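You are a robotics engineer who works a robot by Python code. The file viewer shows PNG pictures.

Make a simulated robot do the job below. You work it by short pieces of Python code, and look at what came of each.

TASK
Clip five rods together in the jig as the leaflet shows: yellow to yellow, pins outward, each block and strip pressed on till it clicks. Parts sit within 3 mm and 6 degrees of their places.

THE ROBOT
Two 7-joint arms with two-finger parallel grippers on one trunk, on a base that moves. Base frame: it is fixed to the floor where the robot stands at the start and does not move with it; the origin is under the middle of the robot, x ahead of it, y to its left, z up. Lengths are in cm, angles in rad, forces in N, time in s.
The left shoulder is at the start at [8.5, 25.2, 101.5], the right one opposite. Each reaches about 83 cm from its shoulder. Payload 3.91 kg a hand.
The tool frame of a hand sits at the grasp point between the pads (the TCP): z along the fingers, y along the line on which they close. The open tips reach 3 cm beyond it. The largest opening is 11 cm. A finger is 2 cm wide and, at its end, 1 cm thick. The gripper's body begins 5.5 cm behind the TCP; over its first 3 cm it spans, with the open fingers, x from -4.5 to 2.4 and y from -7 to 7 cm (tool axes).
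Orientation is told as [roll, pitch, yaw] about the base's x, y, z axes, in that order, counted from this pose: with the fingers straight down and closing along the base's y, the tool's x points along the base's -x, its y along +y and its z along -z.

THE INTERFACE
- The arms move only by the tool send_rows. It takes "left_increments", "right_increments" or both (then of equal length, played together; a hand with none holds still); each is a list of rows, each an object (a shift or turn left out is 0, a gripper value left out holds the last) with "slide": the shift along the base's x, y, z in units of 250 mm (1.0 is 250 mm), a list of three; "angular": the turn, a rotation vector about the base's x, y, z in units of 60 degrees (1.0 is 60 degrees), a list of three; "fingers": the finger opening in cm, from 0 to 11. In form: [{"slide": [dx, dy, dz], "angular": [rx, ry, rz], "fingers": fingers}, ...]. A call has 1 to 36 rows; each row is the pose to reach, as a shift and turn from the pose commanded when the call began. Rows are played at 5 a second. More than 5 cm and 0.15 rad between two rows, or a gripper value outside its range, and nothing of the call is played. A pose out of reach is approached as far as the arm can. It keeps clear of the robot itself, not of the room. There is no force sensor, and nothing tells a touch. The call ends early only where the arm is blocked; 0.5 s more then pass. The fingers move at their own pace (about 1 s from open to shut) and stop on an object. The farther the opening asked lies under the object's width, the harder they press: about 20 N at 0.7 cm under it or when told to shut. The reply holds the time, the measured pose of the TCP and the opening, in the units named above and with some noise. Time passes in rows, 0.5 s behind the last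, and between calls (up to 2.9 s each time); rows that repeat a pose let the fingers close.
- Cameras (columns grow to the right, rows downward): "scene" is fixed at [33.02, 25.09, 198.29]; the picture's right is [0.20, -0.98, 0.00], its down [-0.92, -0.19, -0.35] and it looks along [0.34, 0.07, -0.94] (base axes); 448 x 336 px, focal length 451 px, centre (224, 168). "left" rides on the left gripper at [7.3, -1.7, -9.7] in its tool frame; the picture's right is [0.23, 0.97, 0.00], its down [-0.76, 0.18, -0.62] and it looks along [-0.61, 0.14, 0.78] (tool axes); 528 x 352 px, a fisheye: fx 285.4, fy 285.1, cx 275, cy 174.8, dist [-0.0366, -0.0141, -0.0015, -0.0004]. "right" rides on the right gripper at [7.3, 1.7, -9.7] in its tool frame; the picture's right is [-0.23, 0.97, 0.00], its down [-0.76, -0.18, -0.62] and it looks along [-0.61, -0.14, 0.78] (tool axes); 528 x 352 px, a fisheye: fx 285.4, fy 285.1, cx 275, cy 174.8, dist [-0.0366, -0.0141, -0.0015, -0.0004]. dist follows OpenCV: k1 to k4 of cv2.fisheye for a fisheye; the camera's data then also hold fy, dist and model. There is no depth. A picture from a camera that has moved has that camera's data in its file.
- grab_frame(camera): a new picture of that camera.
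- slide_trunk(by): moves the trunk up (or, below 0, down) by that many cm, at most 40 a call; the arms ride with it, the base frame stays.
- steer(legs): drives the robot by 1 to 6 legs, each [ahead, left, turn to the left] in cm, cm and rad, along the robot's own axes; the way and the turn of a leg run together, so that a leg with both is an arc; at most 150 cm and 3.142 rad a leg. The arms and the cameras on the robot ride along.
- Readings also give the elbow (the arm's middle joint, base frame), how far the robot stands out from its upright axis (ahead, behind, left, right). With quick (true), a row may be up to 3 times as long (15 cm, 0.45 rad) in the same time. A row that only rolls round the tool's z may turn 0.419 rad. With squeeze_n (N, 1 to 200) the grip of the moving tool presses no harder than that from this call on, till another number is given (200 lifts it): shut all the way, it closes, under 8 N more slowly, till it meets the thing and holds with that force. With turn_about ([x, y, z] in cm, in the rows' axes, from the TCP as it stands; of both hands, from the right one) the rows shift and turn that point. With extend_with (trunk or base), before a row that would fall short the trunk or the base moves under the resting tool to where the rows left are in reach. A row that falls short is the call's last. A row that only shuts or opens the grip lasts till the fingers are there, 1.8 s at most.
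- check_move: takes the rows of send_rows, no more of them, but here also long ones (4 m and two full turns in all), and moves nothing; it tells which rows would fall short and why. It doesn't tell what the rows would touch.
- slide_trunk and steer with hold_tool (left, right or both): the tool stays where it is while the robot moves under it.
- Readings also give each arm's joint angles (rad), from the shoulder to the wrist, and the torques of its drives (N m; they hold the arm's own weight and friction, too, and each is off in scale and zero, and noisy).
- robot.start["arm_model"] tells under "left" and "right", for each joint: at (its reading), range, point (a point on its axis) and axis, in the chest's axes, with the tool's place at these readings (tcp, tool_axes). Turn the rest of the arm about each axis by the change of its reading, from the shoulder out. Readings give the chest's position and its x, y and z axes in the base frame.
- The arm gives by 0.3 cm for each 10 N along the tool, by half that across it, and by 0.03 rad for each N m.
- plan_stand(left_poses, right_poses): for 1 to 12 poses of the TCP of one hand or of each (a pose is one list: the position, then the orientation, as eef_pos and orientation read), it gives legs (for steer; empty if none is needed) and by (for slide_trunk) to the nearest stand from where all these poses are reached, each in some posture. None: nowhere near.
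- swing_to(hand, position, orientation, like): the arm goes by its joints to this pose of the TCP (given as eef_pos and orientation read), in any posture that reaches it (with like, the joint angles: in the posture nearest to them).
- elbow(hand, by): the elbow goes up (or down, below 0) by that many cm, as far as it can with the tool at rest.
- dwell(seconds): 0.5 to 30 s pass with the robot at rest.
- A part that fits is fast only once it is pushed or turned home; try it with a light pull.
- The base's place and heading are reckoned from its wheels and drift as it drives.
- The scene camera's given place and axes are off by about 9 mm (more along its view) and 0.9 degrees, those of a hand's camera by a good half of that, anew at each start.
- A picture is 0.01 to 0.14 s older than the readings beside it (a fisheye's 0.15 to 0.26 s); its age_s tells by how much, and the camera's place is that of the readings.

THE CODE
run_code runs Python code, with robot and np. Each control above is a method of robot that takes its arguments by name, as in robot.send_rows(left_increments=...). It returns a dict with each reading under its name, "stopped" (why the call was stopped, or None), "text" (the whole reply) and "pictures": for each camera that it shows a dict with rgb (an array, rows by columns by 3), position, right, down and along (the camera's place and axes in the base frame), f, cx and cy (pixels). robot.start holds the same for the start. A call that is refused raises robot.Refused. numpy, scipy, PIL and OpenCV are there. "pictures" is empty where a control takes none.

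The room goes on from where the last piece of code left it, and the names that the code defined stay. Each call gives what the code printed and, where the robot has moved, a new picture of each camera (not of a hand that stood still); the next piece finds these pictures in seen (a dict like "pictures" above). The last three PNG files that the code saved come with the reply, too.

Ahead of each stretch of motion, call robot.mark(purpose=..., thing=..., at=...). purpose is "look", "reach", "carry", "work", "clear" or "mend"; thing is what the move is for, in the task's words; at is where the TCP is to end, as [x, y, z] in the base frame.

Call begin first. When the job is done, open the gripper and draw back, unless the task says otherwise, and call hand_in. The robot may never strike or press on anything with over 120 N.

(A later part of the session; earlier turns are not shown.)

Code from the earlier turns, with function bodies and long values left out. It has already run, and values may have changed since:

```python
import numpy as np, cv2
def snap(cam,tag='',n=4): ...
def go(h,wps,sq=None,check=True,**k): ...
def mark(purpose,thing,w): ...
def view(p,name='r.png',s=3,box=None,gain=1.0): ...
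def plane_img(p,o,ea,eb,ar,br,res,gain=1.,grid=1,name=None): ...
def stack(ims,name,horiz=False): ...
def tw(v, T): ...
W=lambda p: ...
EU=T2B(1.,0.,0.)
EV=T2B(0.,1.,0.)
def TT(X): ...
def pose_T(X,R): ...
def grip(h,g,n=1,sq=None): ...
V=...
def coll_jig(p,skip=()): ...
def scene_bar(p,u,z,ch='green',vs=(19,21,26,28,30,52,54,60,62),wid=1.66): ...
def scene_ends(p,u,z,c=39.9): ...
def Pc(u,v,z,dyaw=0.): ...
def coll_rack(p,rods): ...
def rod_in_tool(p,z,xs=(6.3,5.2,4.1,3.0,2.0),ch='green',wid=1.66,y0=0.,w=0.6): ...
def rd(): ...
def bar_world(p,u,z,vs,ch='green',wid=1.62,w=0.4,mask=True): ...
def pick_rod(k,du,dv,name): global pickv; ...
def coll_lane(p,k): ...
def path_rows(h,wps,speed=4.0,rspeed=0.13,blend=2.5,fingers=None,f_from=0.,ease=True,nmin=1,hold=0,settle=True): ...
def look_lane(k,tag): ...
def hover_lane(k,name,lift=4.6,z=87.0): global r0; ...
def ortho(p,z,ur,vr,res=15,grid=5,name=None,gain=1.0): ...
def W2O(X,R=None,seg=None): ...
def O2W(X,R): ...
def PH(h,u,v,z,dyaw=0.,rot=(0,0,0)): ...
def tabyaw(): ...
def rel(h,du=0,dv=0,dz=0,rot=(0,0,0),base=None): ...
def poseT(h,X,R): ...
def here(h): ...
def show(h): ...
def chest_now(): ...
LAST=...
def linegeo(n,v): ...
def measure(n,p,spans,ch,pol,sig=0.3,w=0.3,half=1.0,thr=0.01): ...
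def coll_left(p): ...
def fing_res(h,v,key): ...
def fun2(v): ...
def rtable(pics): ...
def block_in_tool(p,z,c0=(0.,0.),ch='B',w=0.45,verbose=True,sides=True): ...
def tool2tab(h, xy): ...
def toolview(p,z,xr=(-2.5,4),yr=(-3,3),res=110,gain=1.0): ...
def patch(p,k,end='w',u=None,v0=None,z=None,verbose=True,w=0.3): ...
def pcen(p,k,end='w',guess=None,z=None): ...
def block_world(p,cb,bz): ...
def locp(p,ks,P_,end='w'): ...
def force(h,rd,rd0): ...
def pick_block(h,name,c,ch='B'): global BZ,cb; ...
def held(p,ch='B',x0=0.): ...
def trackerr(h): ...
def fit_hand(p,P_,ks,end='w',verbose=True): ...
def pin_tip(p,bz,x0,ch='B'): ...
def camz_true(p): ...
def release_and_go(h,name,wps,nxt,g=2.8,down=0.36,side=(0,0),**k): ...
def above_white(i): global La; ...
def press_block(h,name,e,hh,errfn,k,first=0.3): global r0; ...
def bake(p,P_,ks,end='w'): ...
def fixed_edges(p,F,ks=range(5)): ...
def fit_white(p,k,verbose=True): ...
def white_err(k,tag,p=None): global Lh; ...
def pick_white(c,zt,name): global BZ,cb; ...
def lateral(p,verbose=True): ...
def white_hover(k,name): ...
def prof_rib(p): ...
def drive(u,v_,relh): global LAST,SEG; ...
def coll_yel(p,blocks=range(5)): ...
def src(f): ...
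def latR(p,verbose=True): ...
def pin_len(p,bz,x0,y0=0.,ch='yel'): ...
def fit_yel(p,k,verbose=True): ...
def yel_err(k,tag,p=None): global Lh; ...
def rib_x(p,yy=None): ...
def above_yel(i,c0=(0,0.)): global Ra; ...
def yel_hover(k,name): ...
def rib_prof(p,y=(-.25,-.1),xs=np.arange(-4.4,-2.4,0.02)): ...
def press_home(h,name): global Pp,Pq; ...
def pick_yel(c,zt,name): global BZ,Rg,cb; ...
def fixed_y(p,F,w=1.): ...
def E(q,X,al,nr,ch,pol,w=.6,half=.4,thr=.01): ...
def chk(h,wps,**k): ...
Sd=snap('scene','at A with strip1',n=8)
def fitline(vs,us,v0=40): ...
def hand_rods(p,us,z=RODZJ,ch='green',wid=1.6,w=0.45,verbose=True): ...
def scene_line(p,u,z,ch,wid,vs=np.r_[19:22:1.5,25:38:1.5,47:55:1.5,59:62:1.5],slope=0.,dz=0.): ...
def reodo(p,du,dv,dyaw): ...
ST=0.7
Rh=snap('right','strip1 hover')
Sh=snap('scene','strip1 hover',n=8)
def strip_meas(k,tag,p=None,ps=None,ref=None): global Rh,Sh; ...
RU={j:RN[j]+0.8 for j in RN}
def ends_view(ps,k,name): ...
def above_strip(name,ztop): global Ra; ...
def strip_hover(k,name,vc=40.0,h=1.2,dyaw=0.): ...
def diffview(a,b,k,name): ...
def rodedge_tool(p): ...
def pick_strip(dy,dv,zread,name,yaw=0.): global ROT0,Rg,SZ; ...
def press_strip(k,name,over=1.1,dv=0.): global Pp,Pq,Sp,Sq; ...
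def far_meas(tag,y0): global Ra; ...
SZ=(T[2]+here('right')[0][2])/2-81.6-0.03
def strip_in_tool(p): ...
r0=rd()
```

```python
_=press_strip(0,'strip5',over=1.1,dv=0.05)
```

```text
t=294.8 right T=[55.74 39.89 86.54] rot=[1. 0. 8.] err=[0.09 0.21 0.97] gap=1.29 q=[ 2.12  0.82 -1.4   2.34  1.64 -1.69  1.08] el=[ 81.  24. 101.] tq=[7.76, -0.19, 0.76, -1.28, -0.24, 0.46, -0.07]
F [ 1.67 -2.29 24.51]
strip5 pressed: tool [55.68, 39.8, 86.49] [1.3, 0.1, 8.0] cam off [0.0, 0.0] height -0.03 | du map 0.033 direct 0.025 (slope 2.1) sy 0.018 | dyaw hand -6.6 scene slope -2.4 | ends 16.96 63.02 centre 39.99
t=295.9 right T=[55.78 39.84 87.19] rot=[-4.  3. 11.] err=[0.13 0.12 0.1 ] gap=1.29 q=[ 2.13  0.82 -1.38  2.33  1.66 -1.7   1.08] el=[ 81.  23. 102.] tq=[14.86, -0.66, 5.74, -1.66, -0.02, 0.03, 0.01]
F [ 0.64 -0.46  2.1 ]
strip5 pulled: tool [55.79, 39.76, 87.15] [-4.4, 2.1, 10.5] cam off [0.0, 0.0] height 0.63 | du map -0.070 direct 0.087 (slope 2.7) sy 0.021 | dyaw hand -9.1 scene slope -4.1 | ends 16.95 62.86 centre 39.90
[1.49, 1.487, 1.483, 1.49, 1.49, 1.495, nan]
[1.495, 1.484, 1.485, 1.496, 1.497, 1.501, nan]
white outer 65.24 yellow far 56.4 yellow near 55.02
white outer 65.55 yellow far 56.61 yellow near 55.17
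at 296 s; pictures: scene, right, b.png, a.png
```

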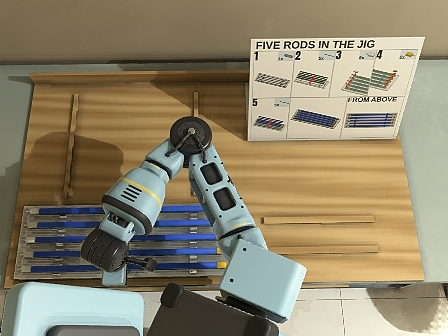

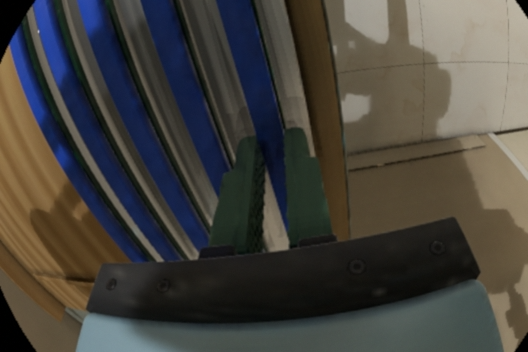

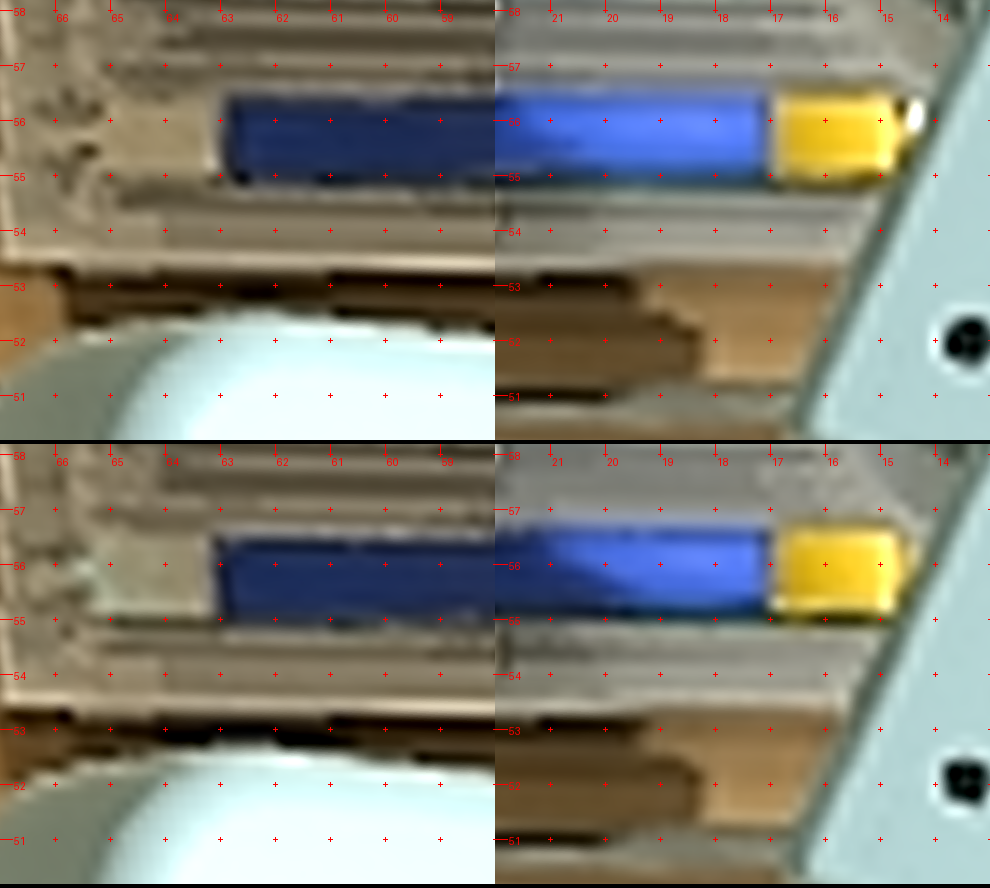

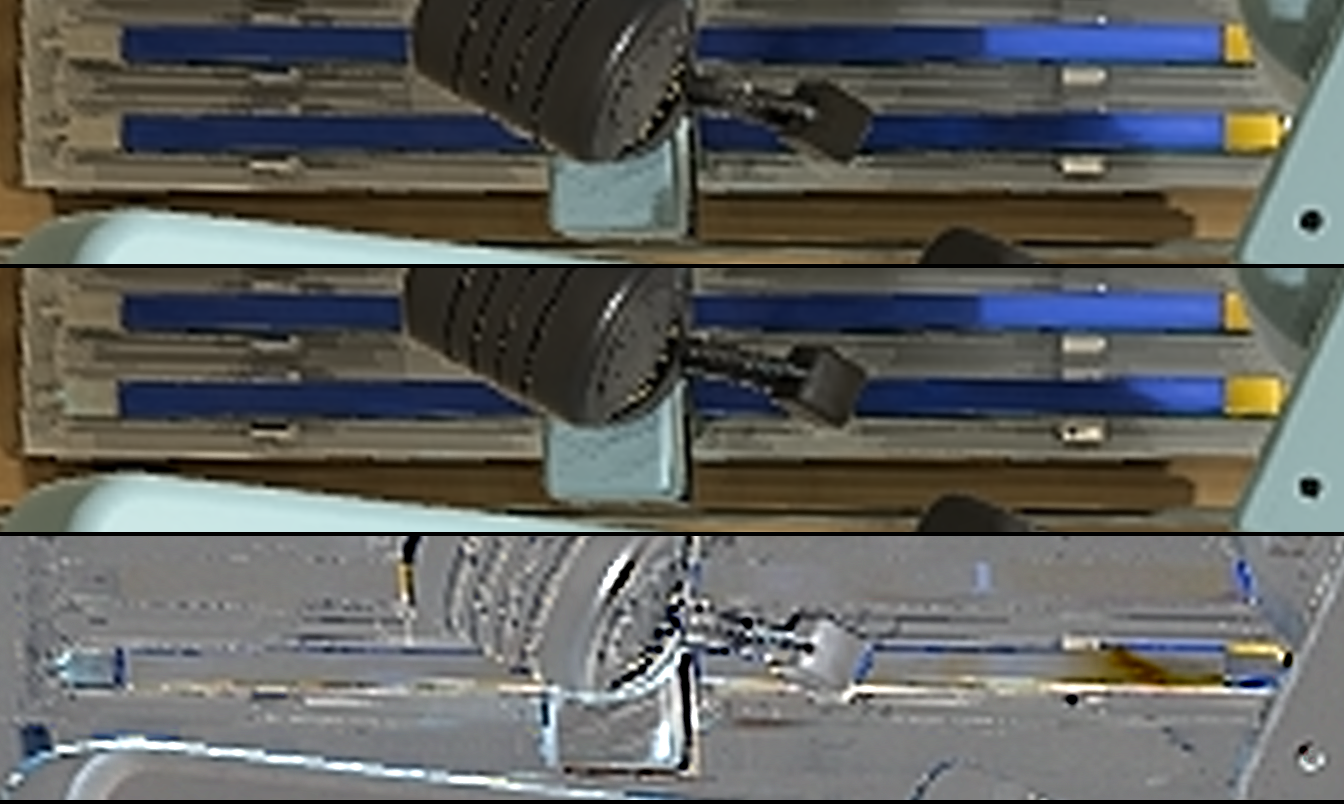

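```python
w=PH('right',82,38,99)
mark('clear','blue strip 5',w)
go('right',[rel('right',-0.05,0.02,-0.63)],speed=0.4,ease=False,settle=False)
grip('right',2.6)
Pr=snap('right','strip5 released')
go('right',[rel('right',0,0,5.5),w],speed=4.2,blend=3.0,hold=1,fingers=6.0,f_from=0.3)
SF=snap('scene','final',n=10); RF=snap('right','final',n=6)
ortho(W(SF),84.0,(51,75),(10,70),res=24,grid=2,name='a.png',gain=1.15)
view(RF,'b.png',2,gain=1.2); view(SF,'c.png',3)
```

```text
t=296.8 right T=[55.68 39.8  86.66] rot=[-1.  3.  9.] err=[0.07 0.06 0.2 ] gap=1.29 q=[ 2.12  0.82 -1.39  2.34  1.64 -1.7   1.08] el=[ 81.  24. 102.] tq=[14.34, -0.47, 6.26, -1.42, 0.2, -0.03, 0.04]
t=297.3 right T=[55.68 39.8  86.66] rot=[3. 3. 9.] err=[0.07 0.06 0.2 ] gap=2.59 q=[ 2.12  0.82 -1.39  2.34  1.64 -1.7   1.08] el=[ 81.  24. 101.] tq=[14.4, -0.41, 5.94, -1.35, 0.01, -0.06, 0.06]
t=300.0 right T=[82.14 38.16 99.02] rot=[ 1. -2.  4.] err=[0.14 0.16 0.02] gap=6.0 q=[ 2.25  1.21 -1.2   1.77  1.7  -2.    0.17] el=[ 83.  11. 105.] tq=[14.02, -1.74, 7.37, -1.33, -0.1, -0.02, 0.07]
at 300 s; pictures: scene, right, a.png, b.png, c.png
```

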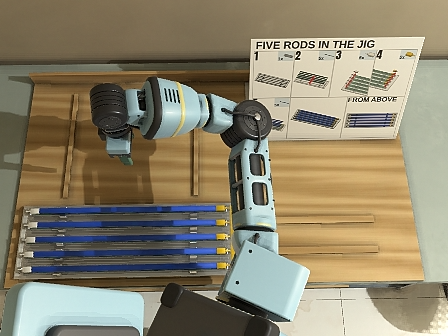

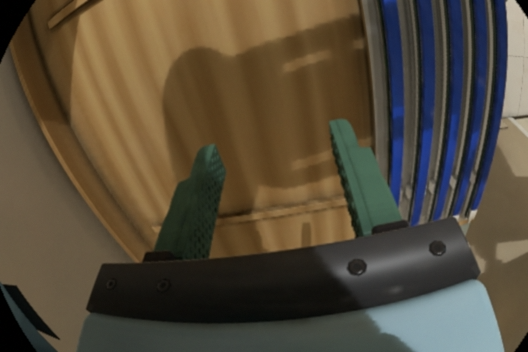

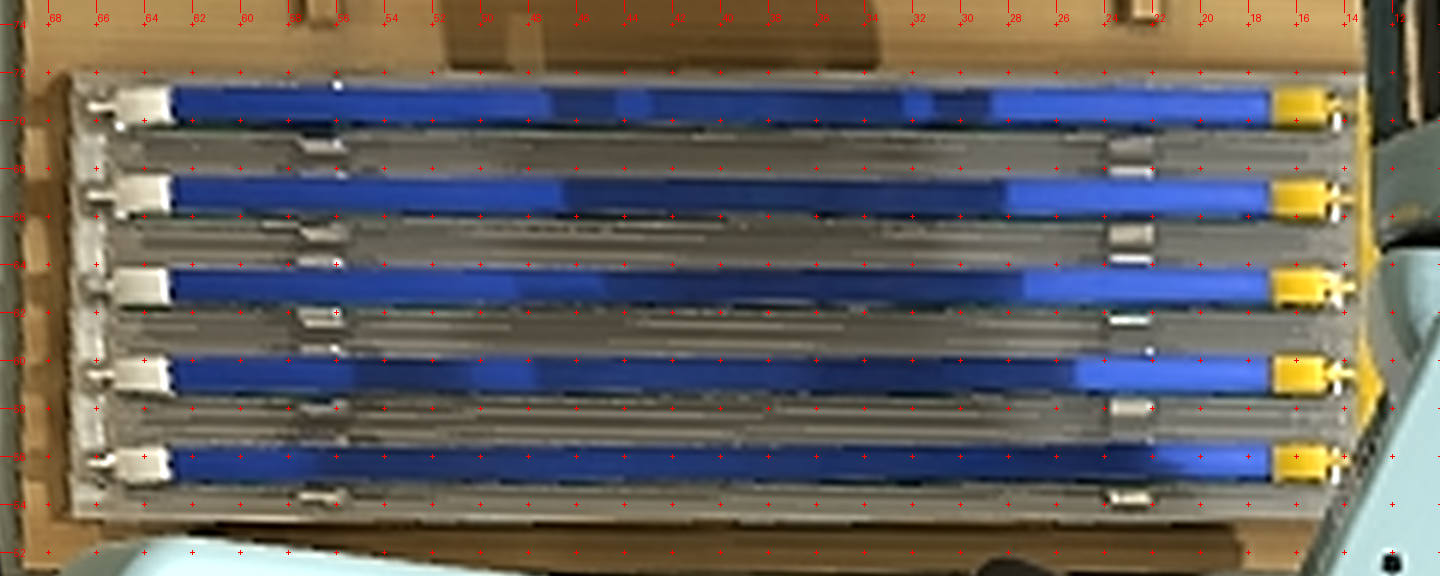

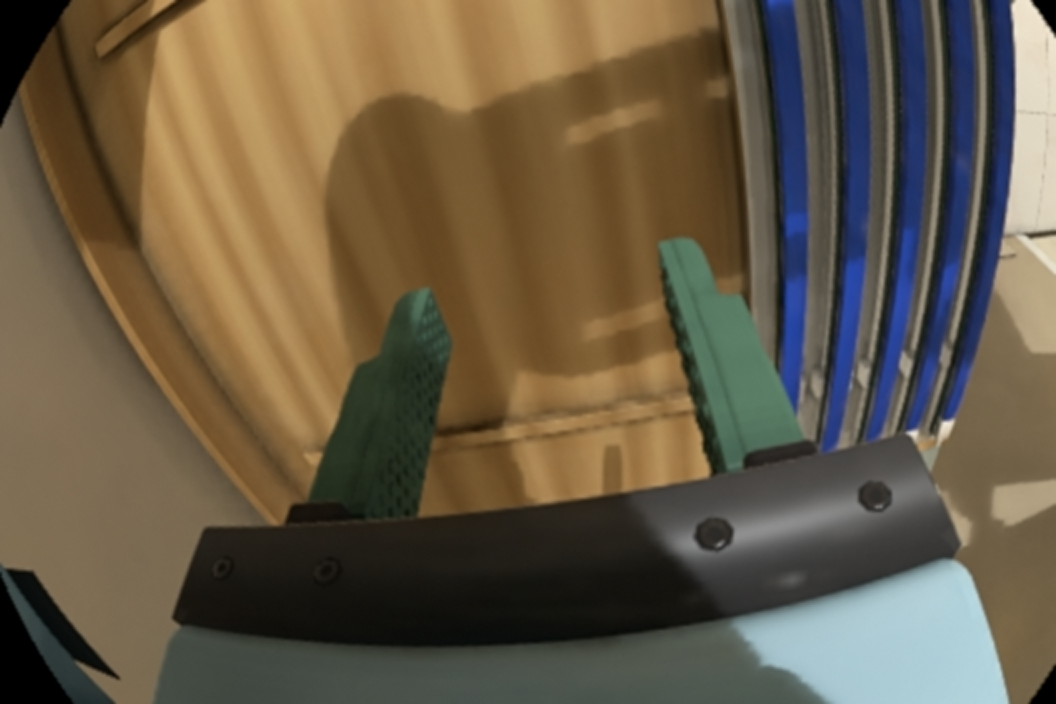

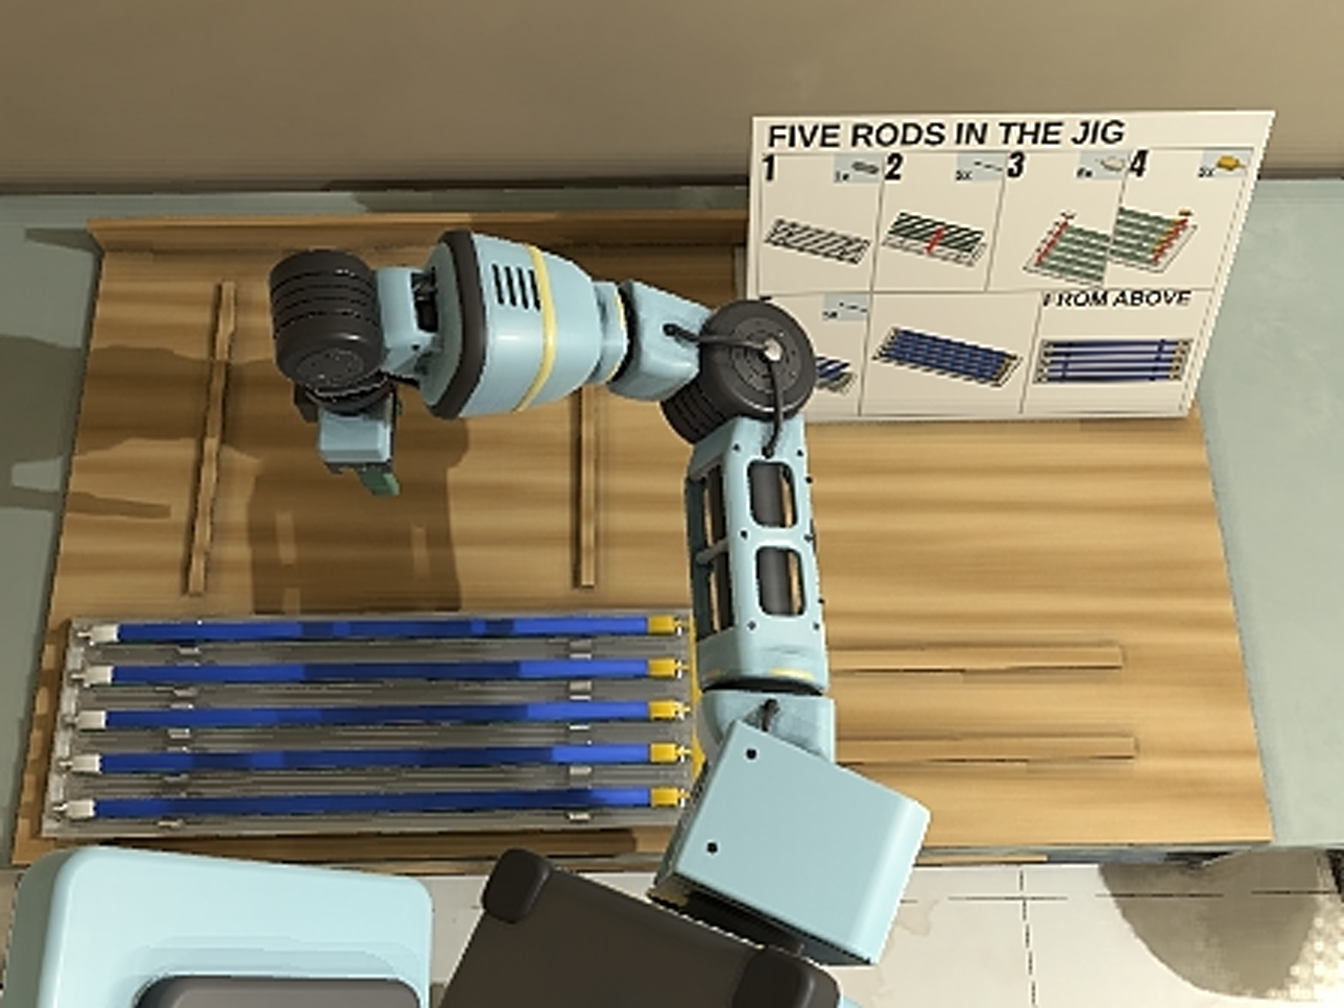

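```python
qs=W(SF); qh=W(RF); cs=TT(qs['position']); ch_=TT(qh['position']); q0=W(Sd)
for k in range(5):
    u=RU[k]
    vs=np.arange(18.5,62,1.5); sf=fitline(vs,[E(qs,[u+.7,v_,83.98],EV,EU,'BR',-1,.45,.7) for v_ in vs])
    vh=np.arange(30,52,1.5); hn=fitline(vh,[E(qh,[u-.7,v_,83.98],EV,EU,'BR',1,.6,.7) for v_ in vh])
    # scene far edge and hand near edge are 1.4 apart at the true height
    a=(sf[0]-cs[0])/(cs[2]-83.98); b=(hn[0]-ch_[0])/(ch_[2]-83.98); dz=((sf[0]-hn[0])-1.4)/(a-b)
    blk=lambda q:[round(x,2) for x in((E(q,[u+.7,16,84.08],EV,EU,'yel',-1,.45,.5)+E(q,[u-.7,16,84.08],EV,EU,'yel',1,.45,.5))/2,E(q,[u,17,84.08],EU,EV,'R',-1,.5,.3),E(q,[u,65.2,84.08],EU,EV,'B',-1,.5,.25))]
    print(k,'centre u',round(sf[0]-.7,2),'slope',round(sf[1],1),'| hand slope',round(hn[1],1),'dz',round(dz,2),'| yellow u, yellow face, white outer: now',blk(qs),'before strips',blk(q0))
stack([np.concatenate([np.array(ortho(W(p),84.0,(53,73),vr,res=42,grid=2,gain=1.1)) for vr in((59,69),(11,21))],1) for p in(Sd,SF)],'a.png',True)
S0=dict(robot.start['pictures']['scene']); 
stack([cv2.resize(np.array(S0['rgb']).astype(np.uint8),None,fx=1.6,fy=1.6),cv2.resize(np.clip(SF['rgb'],0,255).astype(np.uint8),None,fx=1.6,fy=1.6)],'b.png',True)
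```

```text
0 centre u 55.73 slope -3.4 | hand slope -6.9 dz 0.17 | yellow u, yellow face, white outer: now [np.float64(55.75), np.float64(16.96), np.float64(65.64)] before strips [np.float64(55.76), np.float64(16.98), np.float64(65.04)]
1 centre u 59.43 slope -0.4 | hand slope -0.9 dz 0.26 | yellow u, yellow face, white outer: now [np.float64(59.41), np.float64(16.93), np.float64(65.5)] before strips [np.float64(59.47), np.float64(16.97), nan]
2 centre u 63.11 slope -0.6 | hand slope -2.0 dz 0.25 | yellow u, yellow face, white outer: now [np.float64(63.09), np.float64(16.95), np.float64(65.52)] before strips [np.float64(63.21), np.float64(17.04), np.float64(65.48)]
3 centre u 66.87 slope 2.8 | hand slope 0.6 dz 0.26 | yellow u, yellow face, white outer: now [np.float64(66.7), np.float64(17.0), np.float64(65.38)] before strips [np.float64(66.83), np.float64(16.9), np.float64(65.21)]
4 centre u 70.65 slope 1.9 | hand slope -0.9 dz 0.3 | yellow u, yellow face, white outer: now [np.float64(70.57), np.float64(17.01), np.float64(65.26)] before strips [np.float64(70.61), np.float64(16.99), np.float64(65.13)]
at 300 s; pictures: a.png, b.png
```

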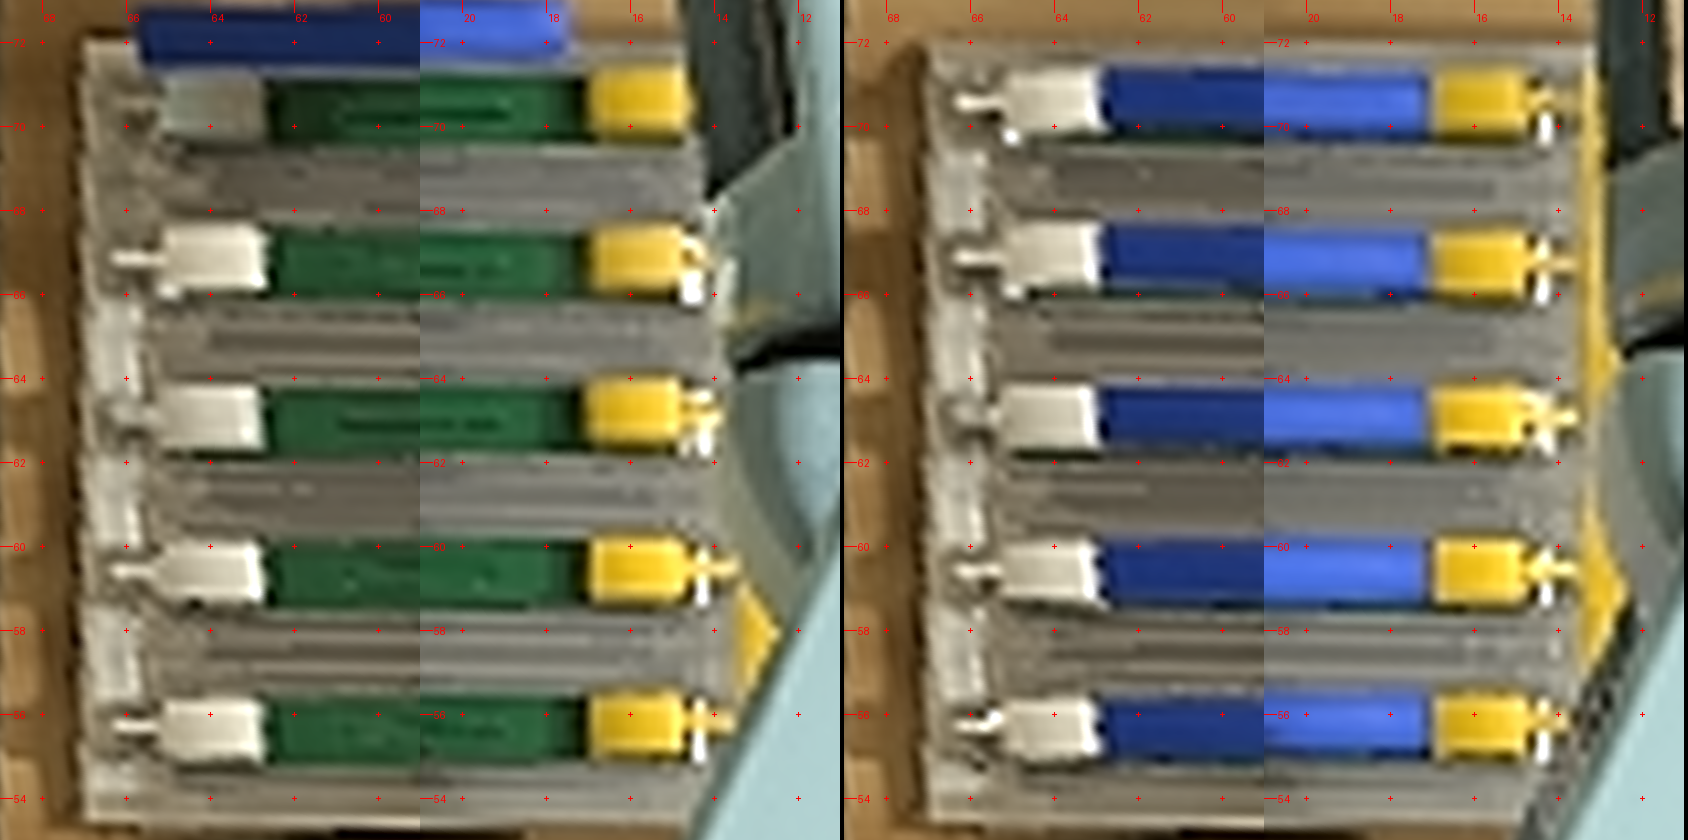

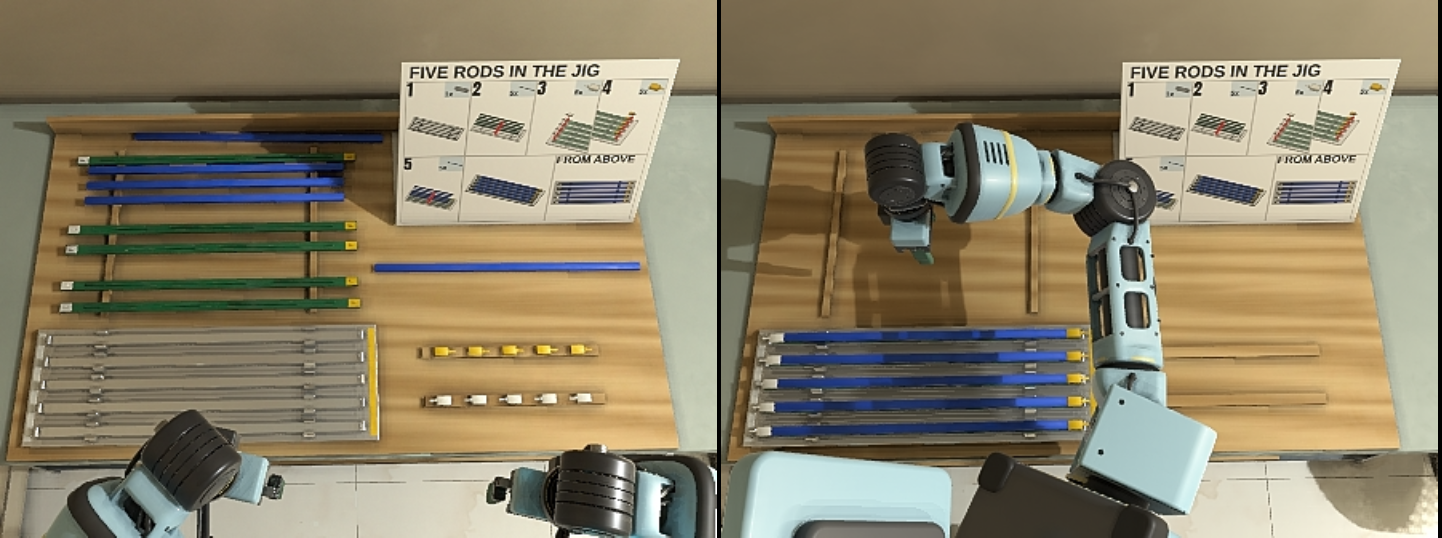

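```python
vh=np.arange(30,50,1.5)
print('cam',ch_)
print('plate far',fitline(vh,[E(qh,[72.65,v_,81.86],EV,EU,'lin',-1,.5,.7) for v_ in vh]).round(3),'wall top',fitline(vh,[E(qh,[110.72,v_,85.4],EV,EU,'lin',1,.9,.9) for v_ in vh]).round(3))
for k in range(5):
    u=RU[k]
    print(k,'strip near top',fitline(vh,[E(qh,[u-.7,v_,83.98],EV,EU,'BR',1,.6,.7) for v_ in vh]).round(2),'strip far/rod joint',fitline(vh,[E(qh,[u+.7,v_,83.28],EV,EU,'BR',-1,.6,.7) for v_ in vh]).round(2),'rod far bottom',fitline(vh,[E(qh,[u+.8,v_,82.67],EV,EU,'lin',1,.5,.7) for v_ in vh]).round(2))
plane_img(qh,tw(V,[0,0,83.98]),tw(V,[0,-1,83.98])-tw(V,[0,0,83.98]),tw(V,[-1,0,83.98])-tw(V,[0,0,83.98]),(-46,-32),(-75,-53),45,1.5,grid=1,name='a.png')
# strip 4 seen from lane 1 in the released picture: side face against the rod
toolview(Pr,SZ,xr=(0,8),yr=(-9,3),res=90,gain=1.8).save('b.png')
```

```text
cam [ 80.11  29.93 109.1 ]
plate far [72.51 -2.31 11.    0.01] wall top [110.64  -6.93  14.     0.02]
0 strip near top [54.84 -6.17 12.    0.01] strip far/rod joint [56.02 -3.7   9.    0.02] rod far bottom [56.25 -5.94 12.    0.01]
1 strip near top [58.46 -2.03 12.    0.01] strip far/rod joint [59.68  1.44  9.    0.04] rod far bottom [59.94 -3.9  12.    0.  ]
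2 strip near top [62.17 -1.77 12.    0.01] strip far/rod joint [63.37  0.98  5.    0.07] rod far bottom [63.64 -3.03 11.    0.  ]
3 strip near top [65.95  0.5  11.    0.  ] strip far/rod joint [67.06 -6.42 10.    0.03] rod far bottom [67.4  -1.14 11.    0.01]
4 strip near top [69.74 -0.95 11.    0.01] strip far/rod joint [70.89 -4.82 11.    0.02] rod far bottom [71.15  0.38 11.    0.01]
at 300 s; pictures: a.png, b.png
```

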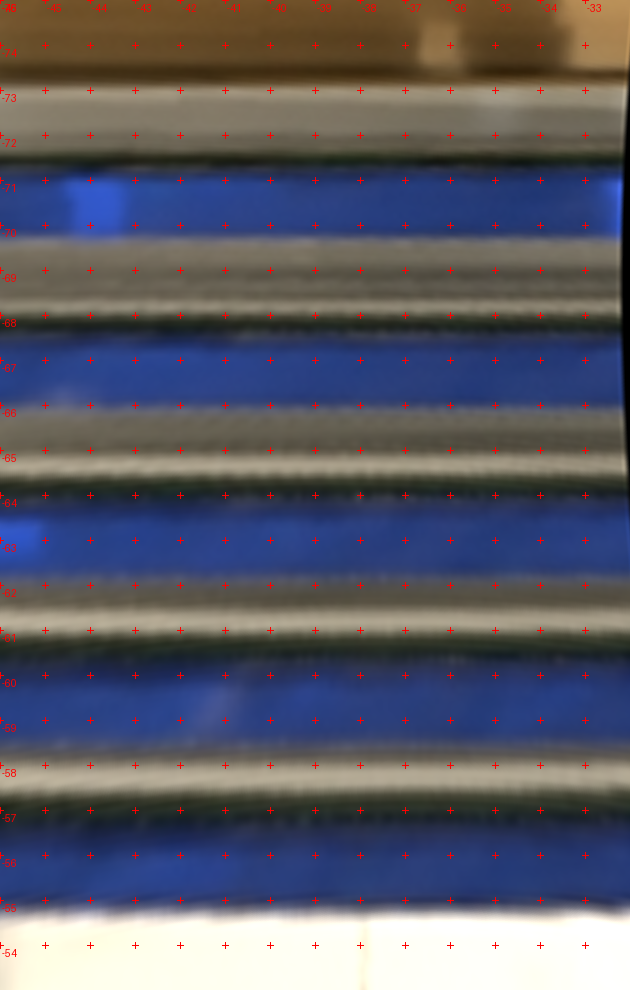

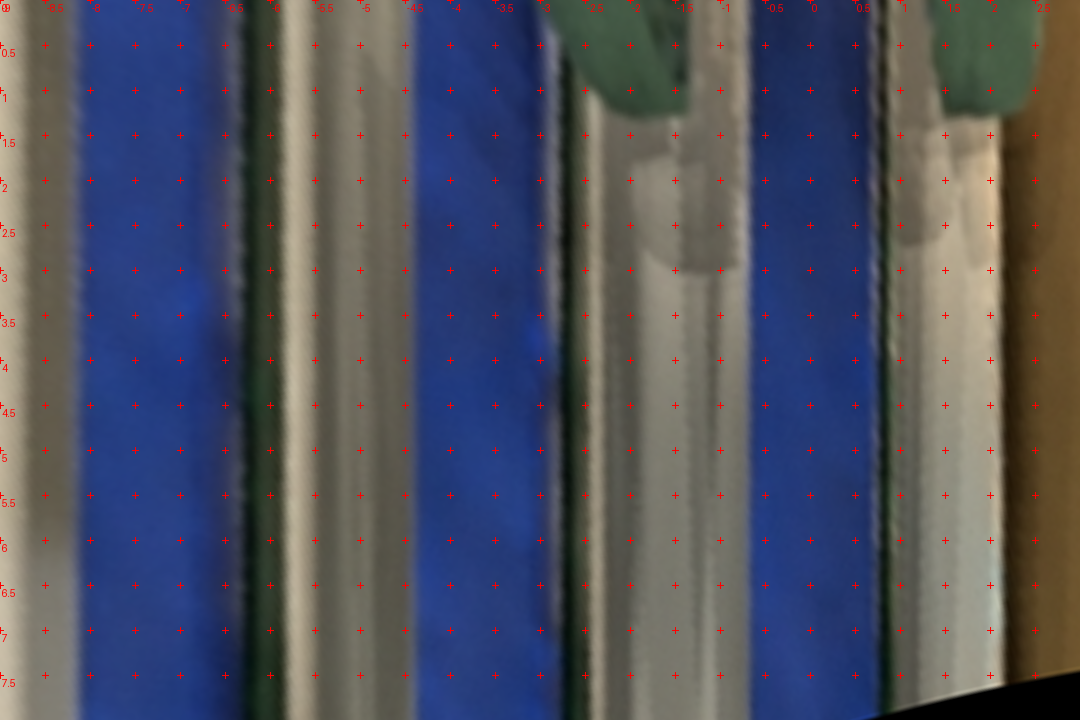

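Request:
hand_in()

```text
Handed in.
```

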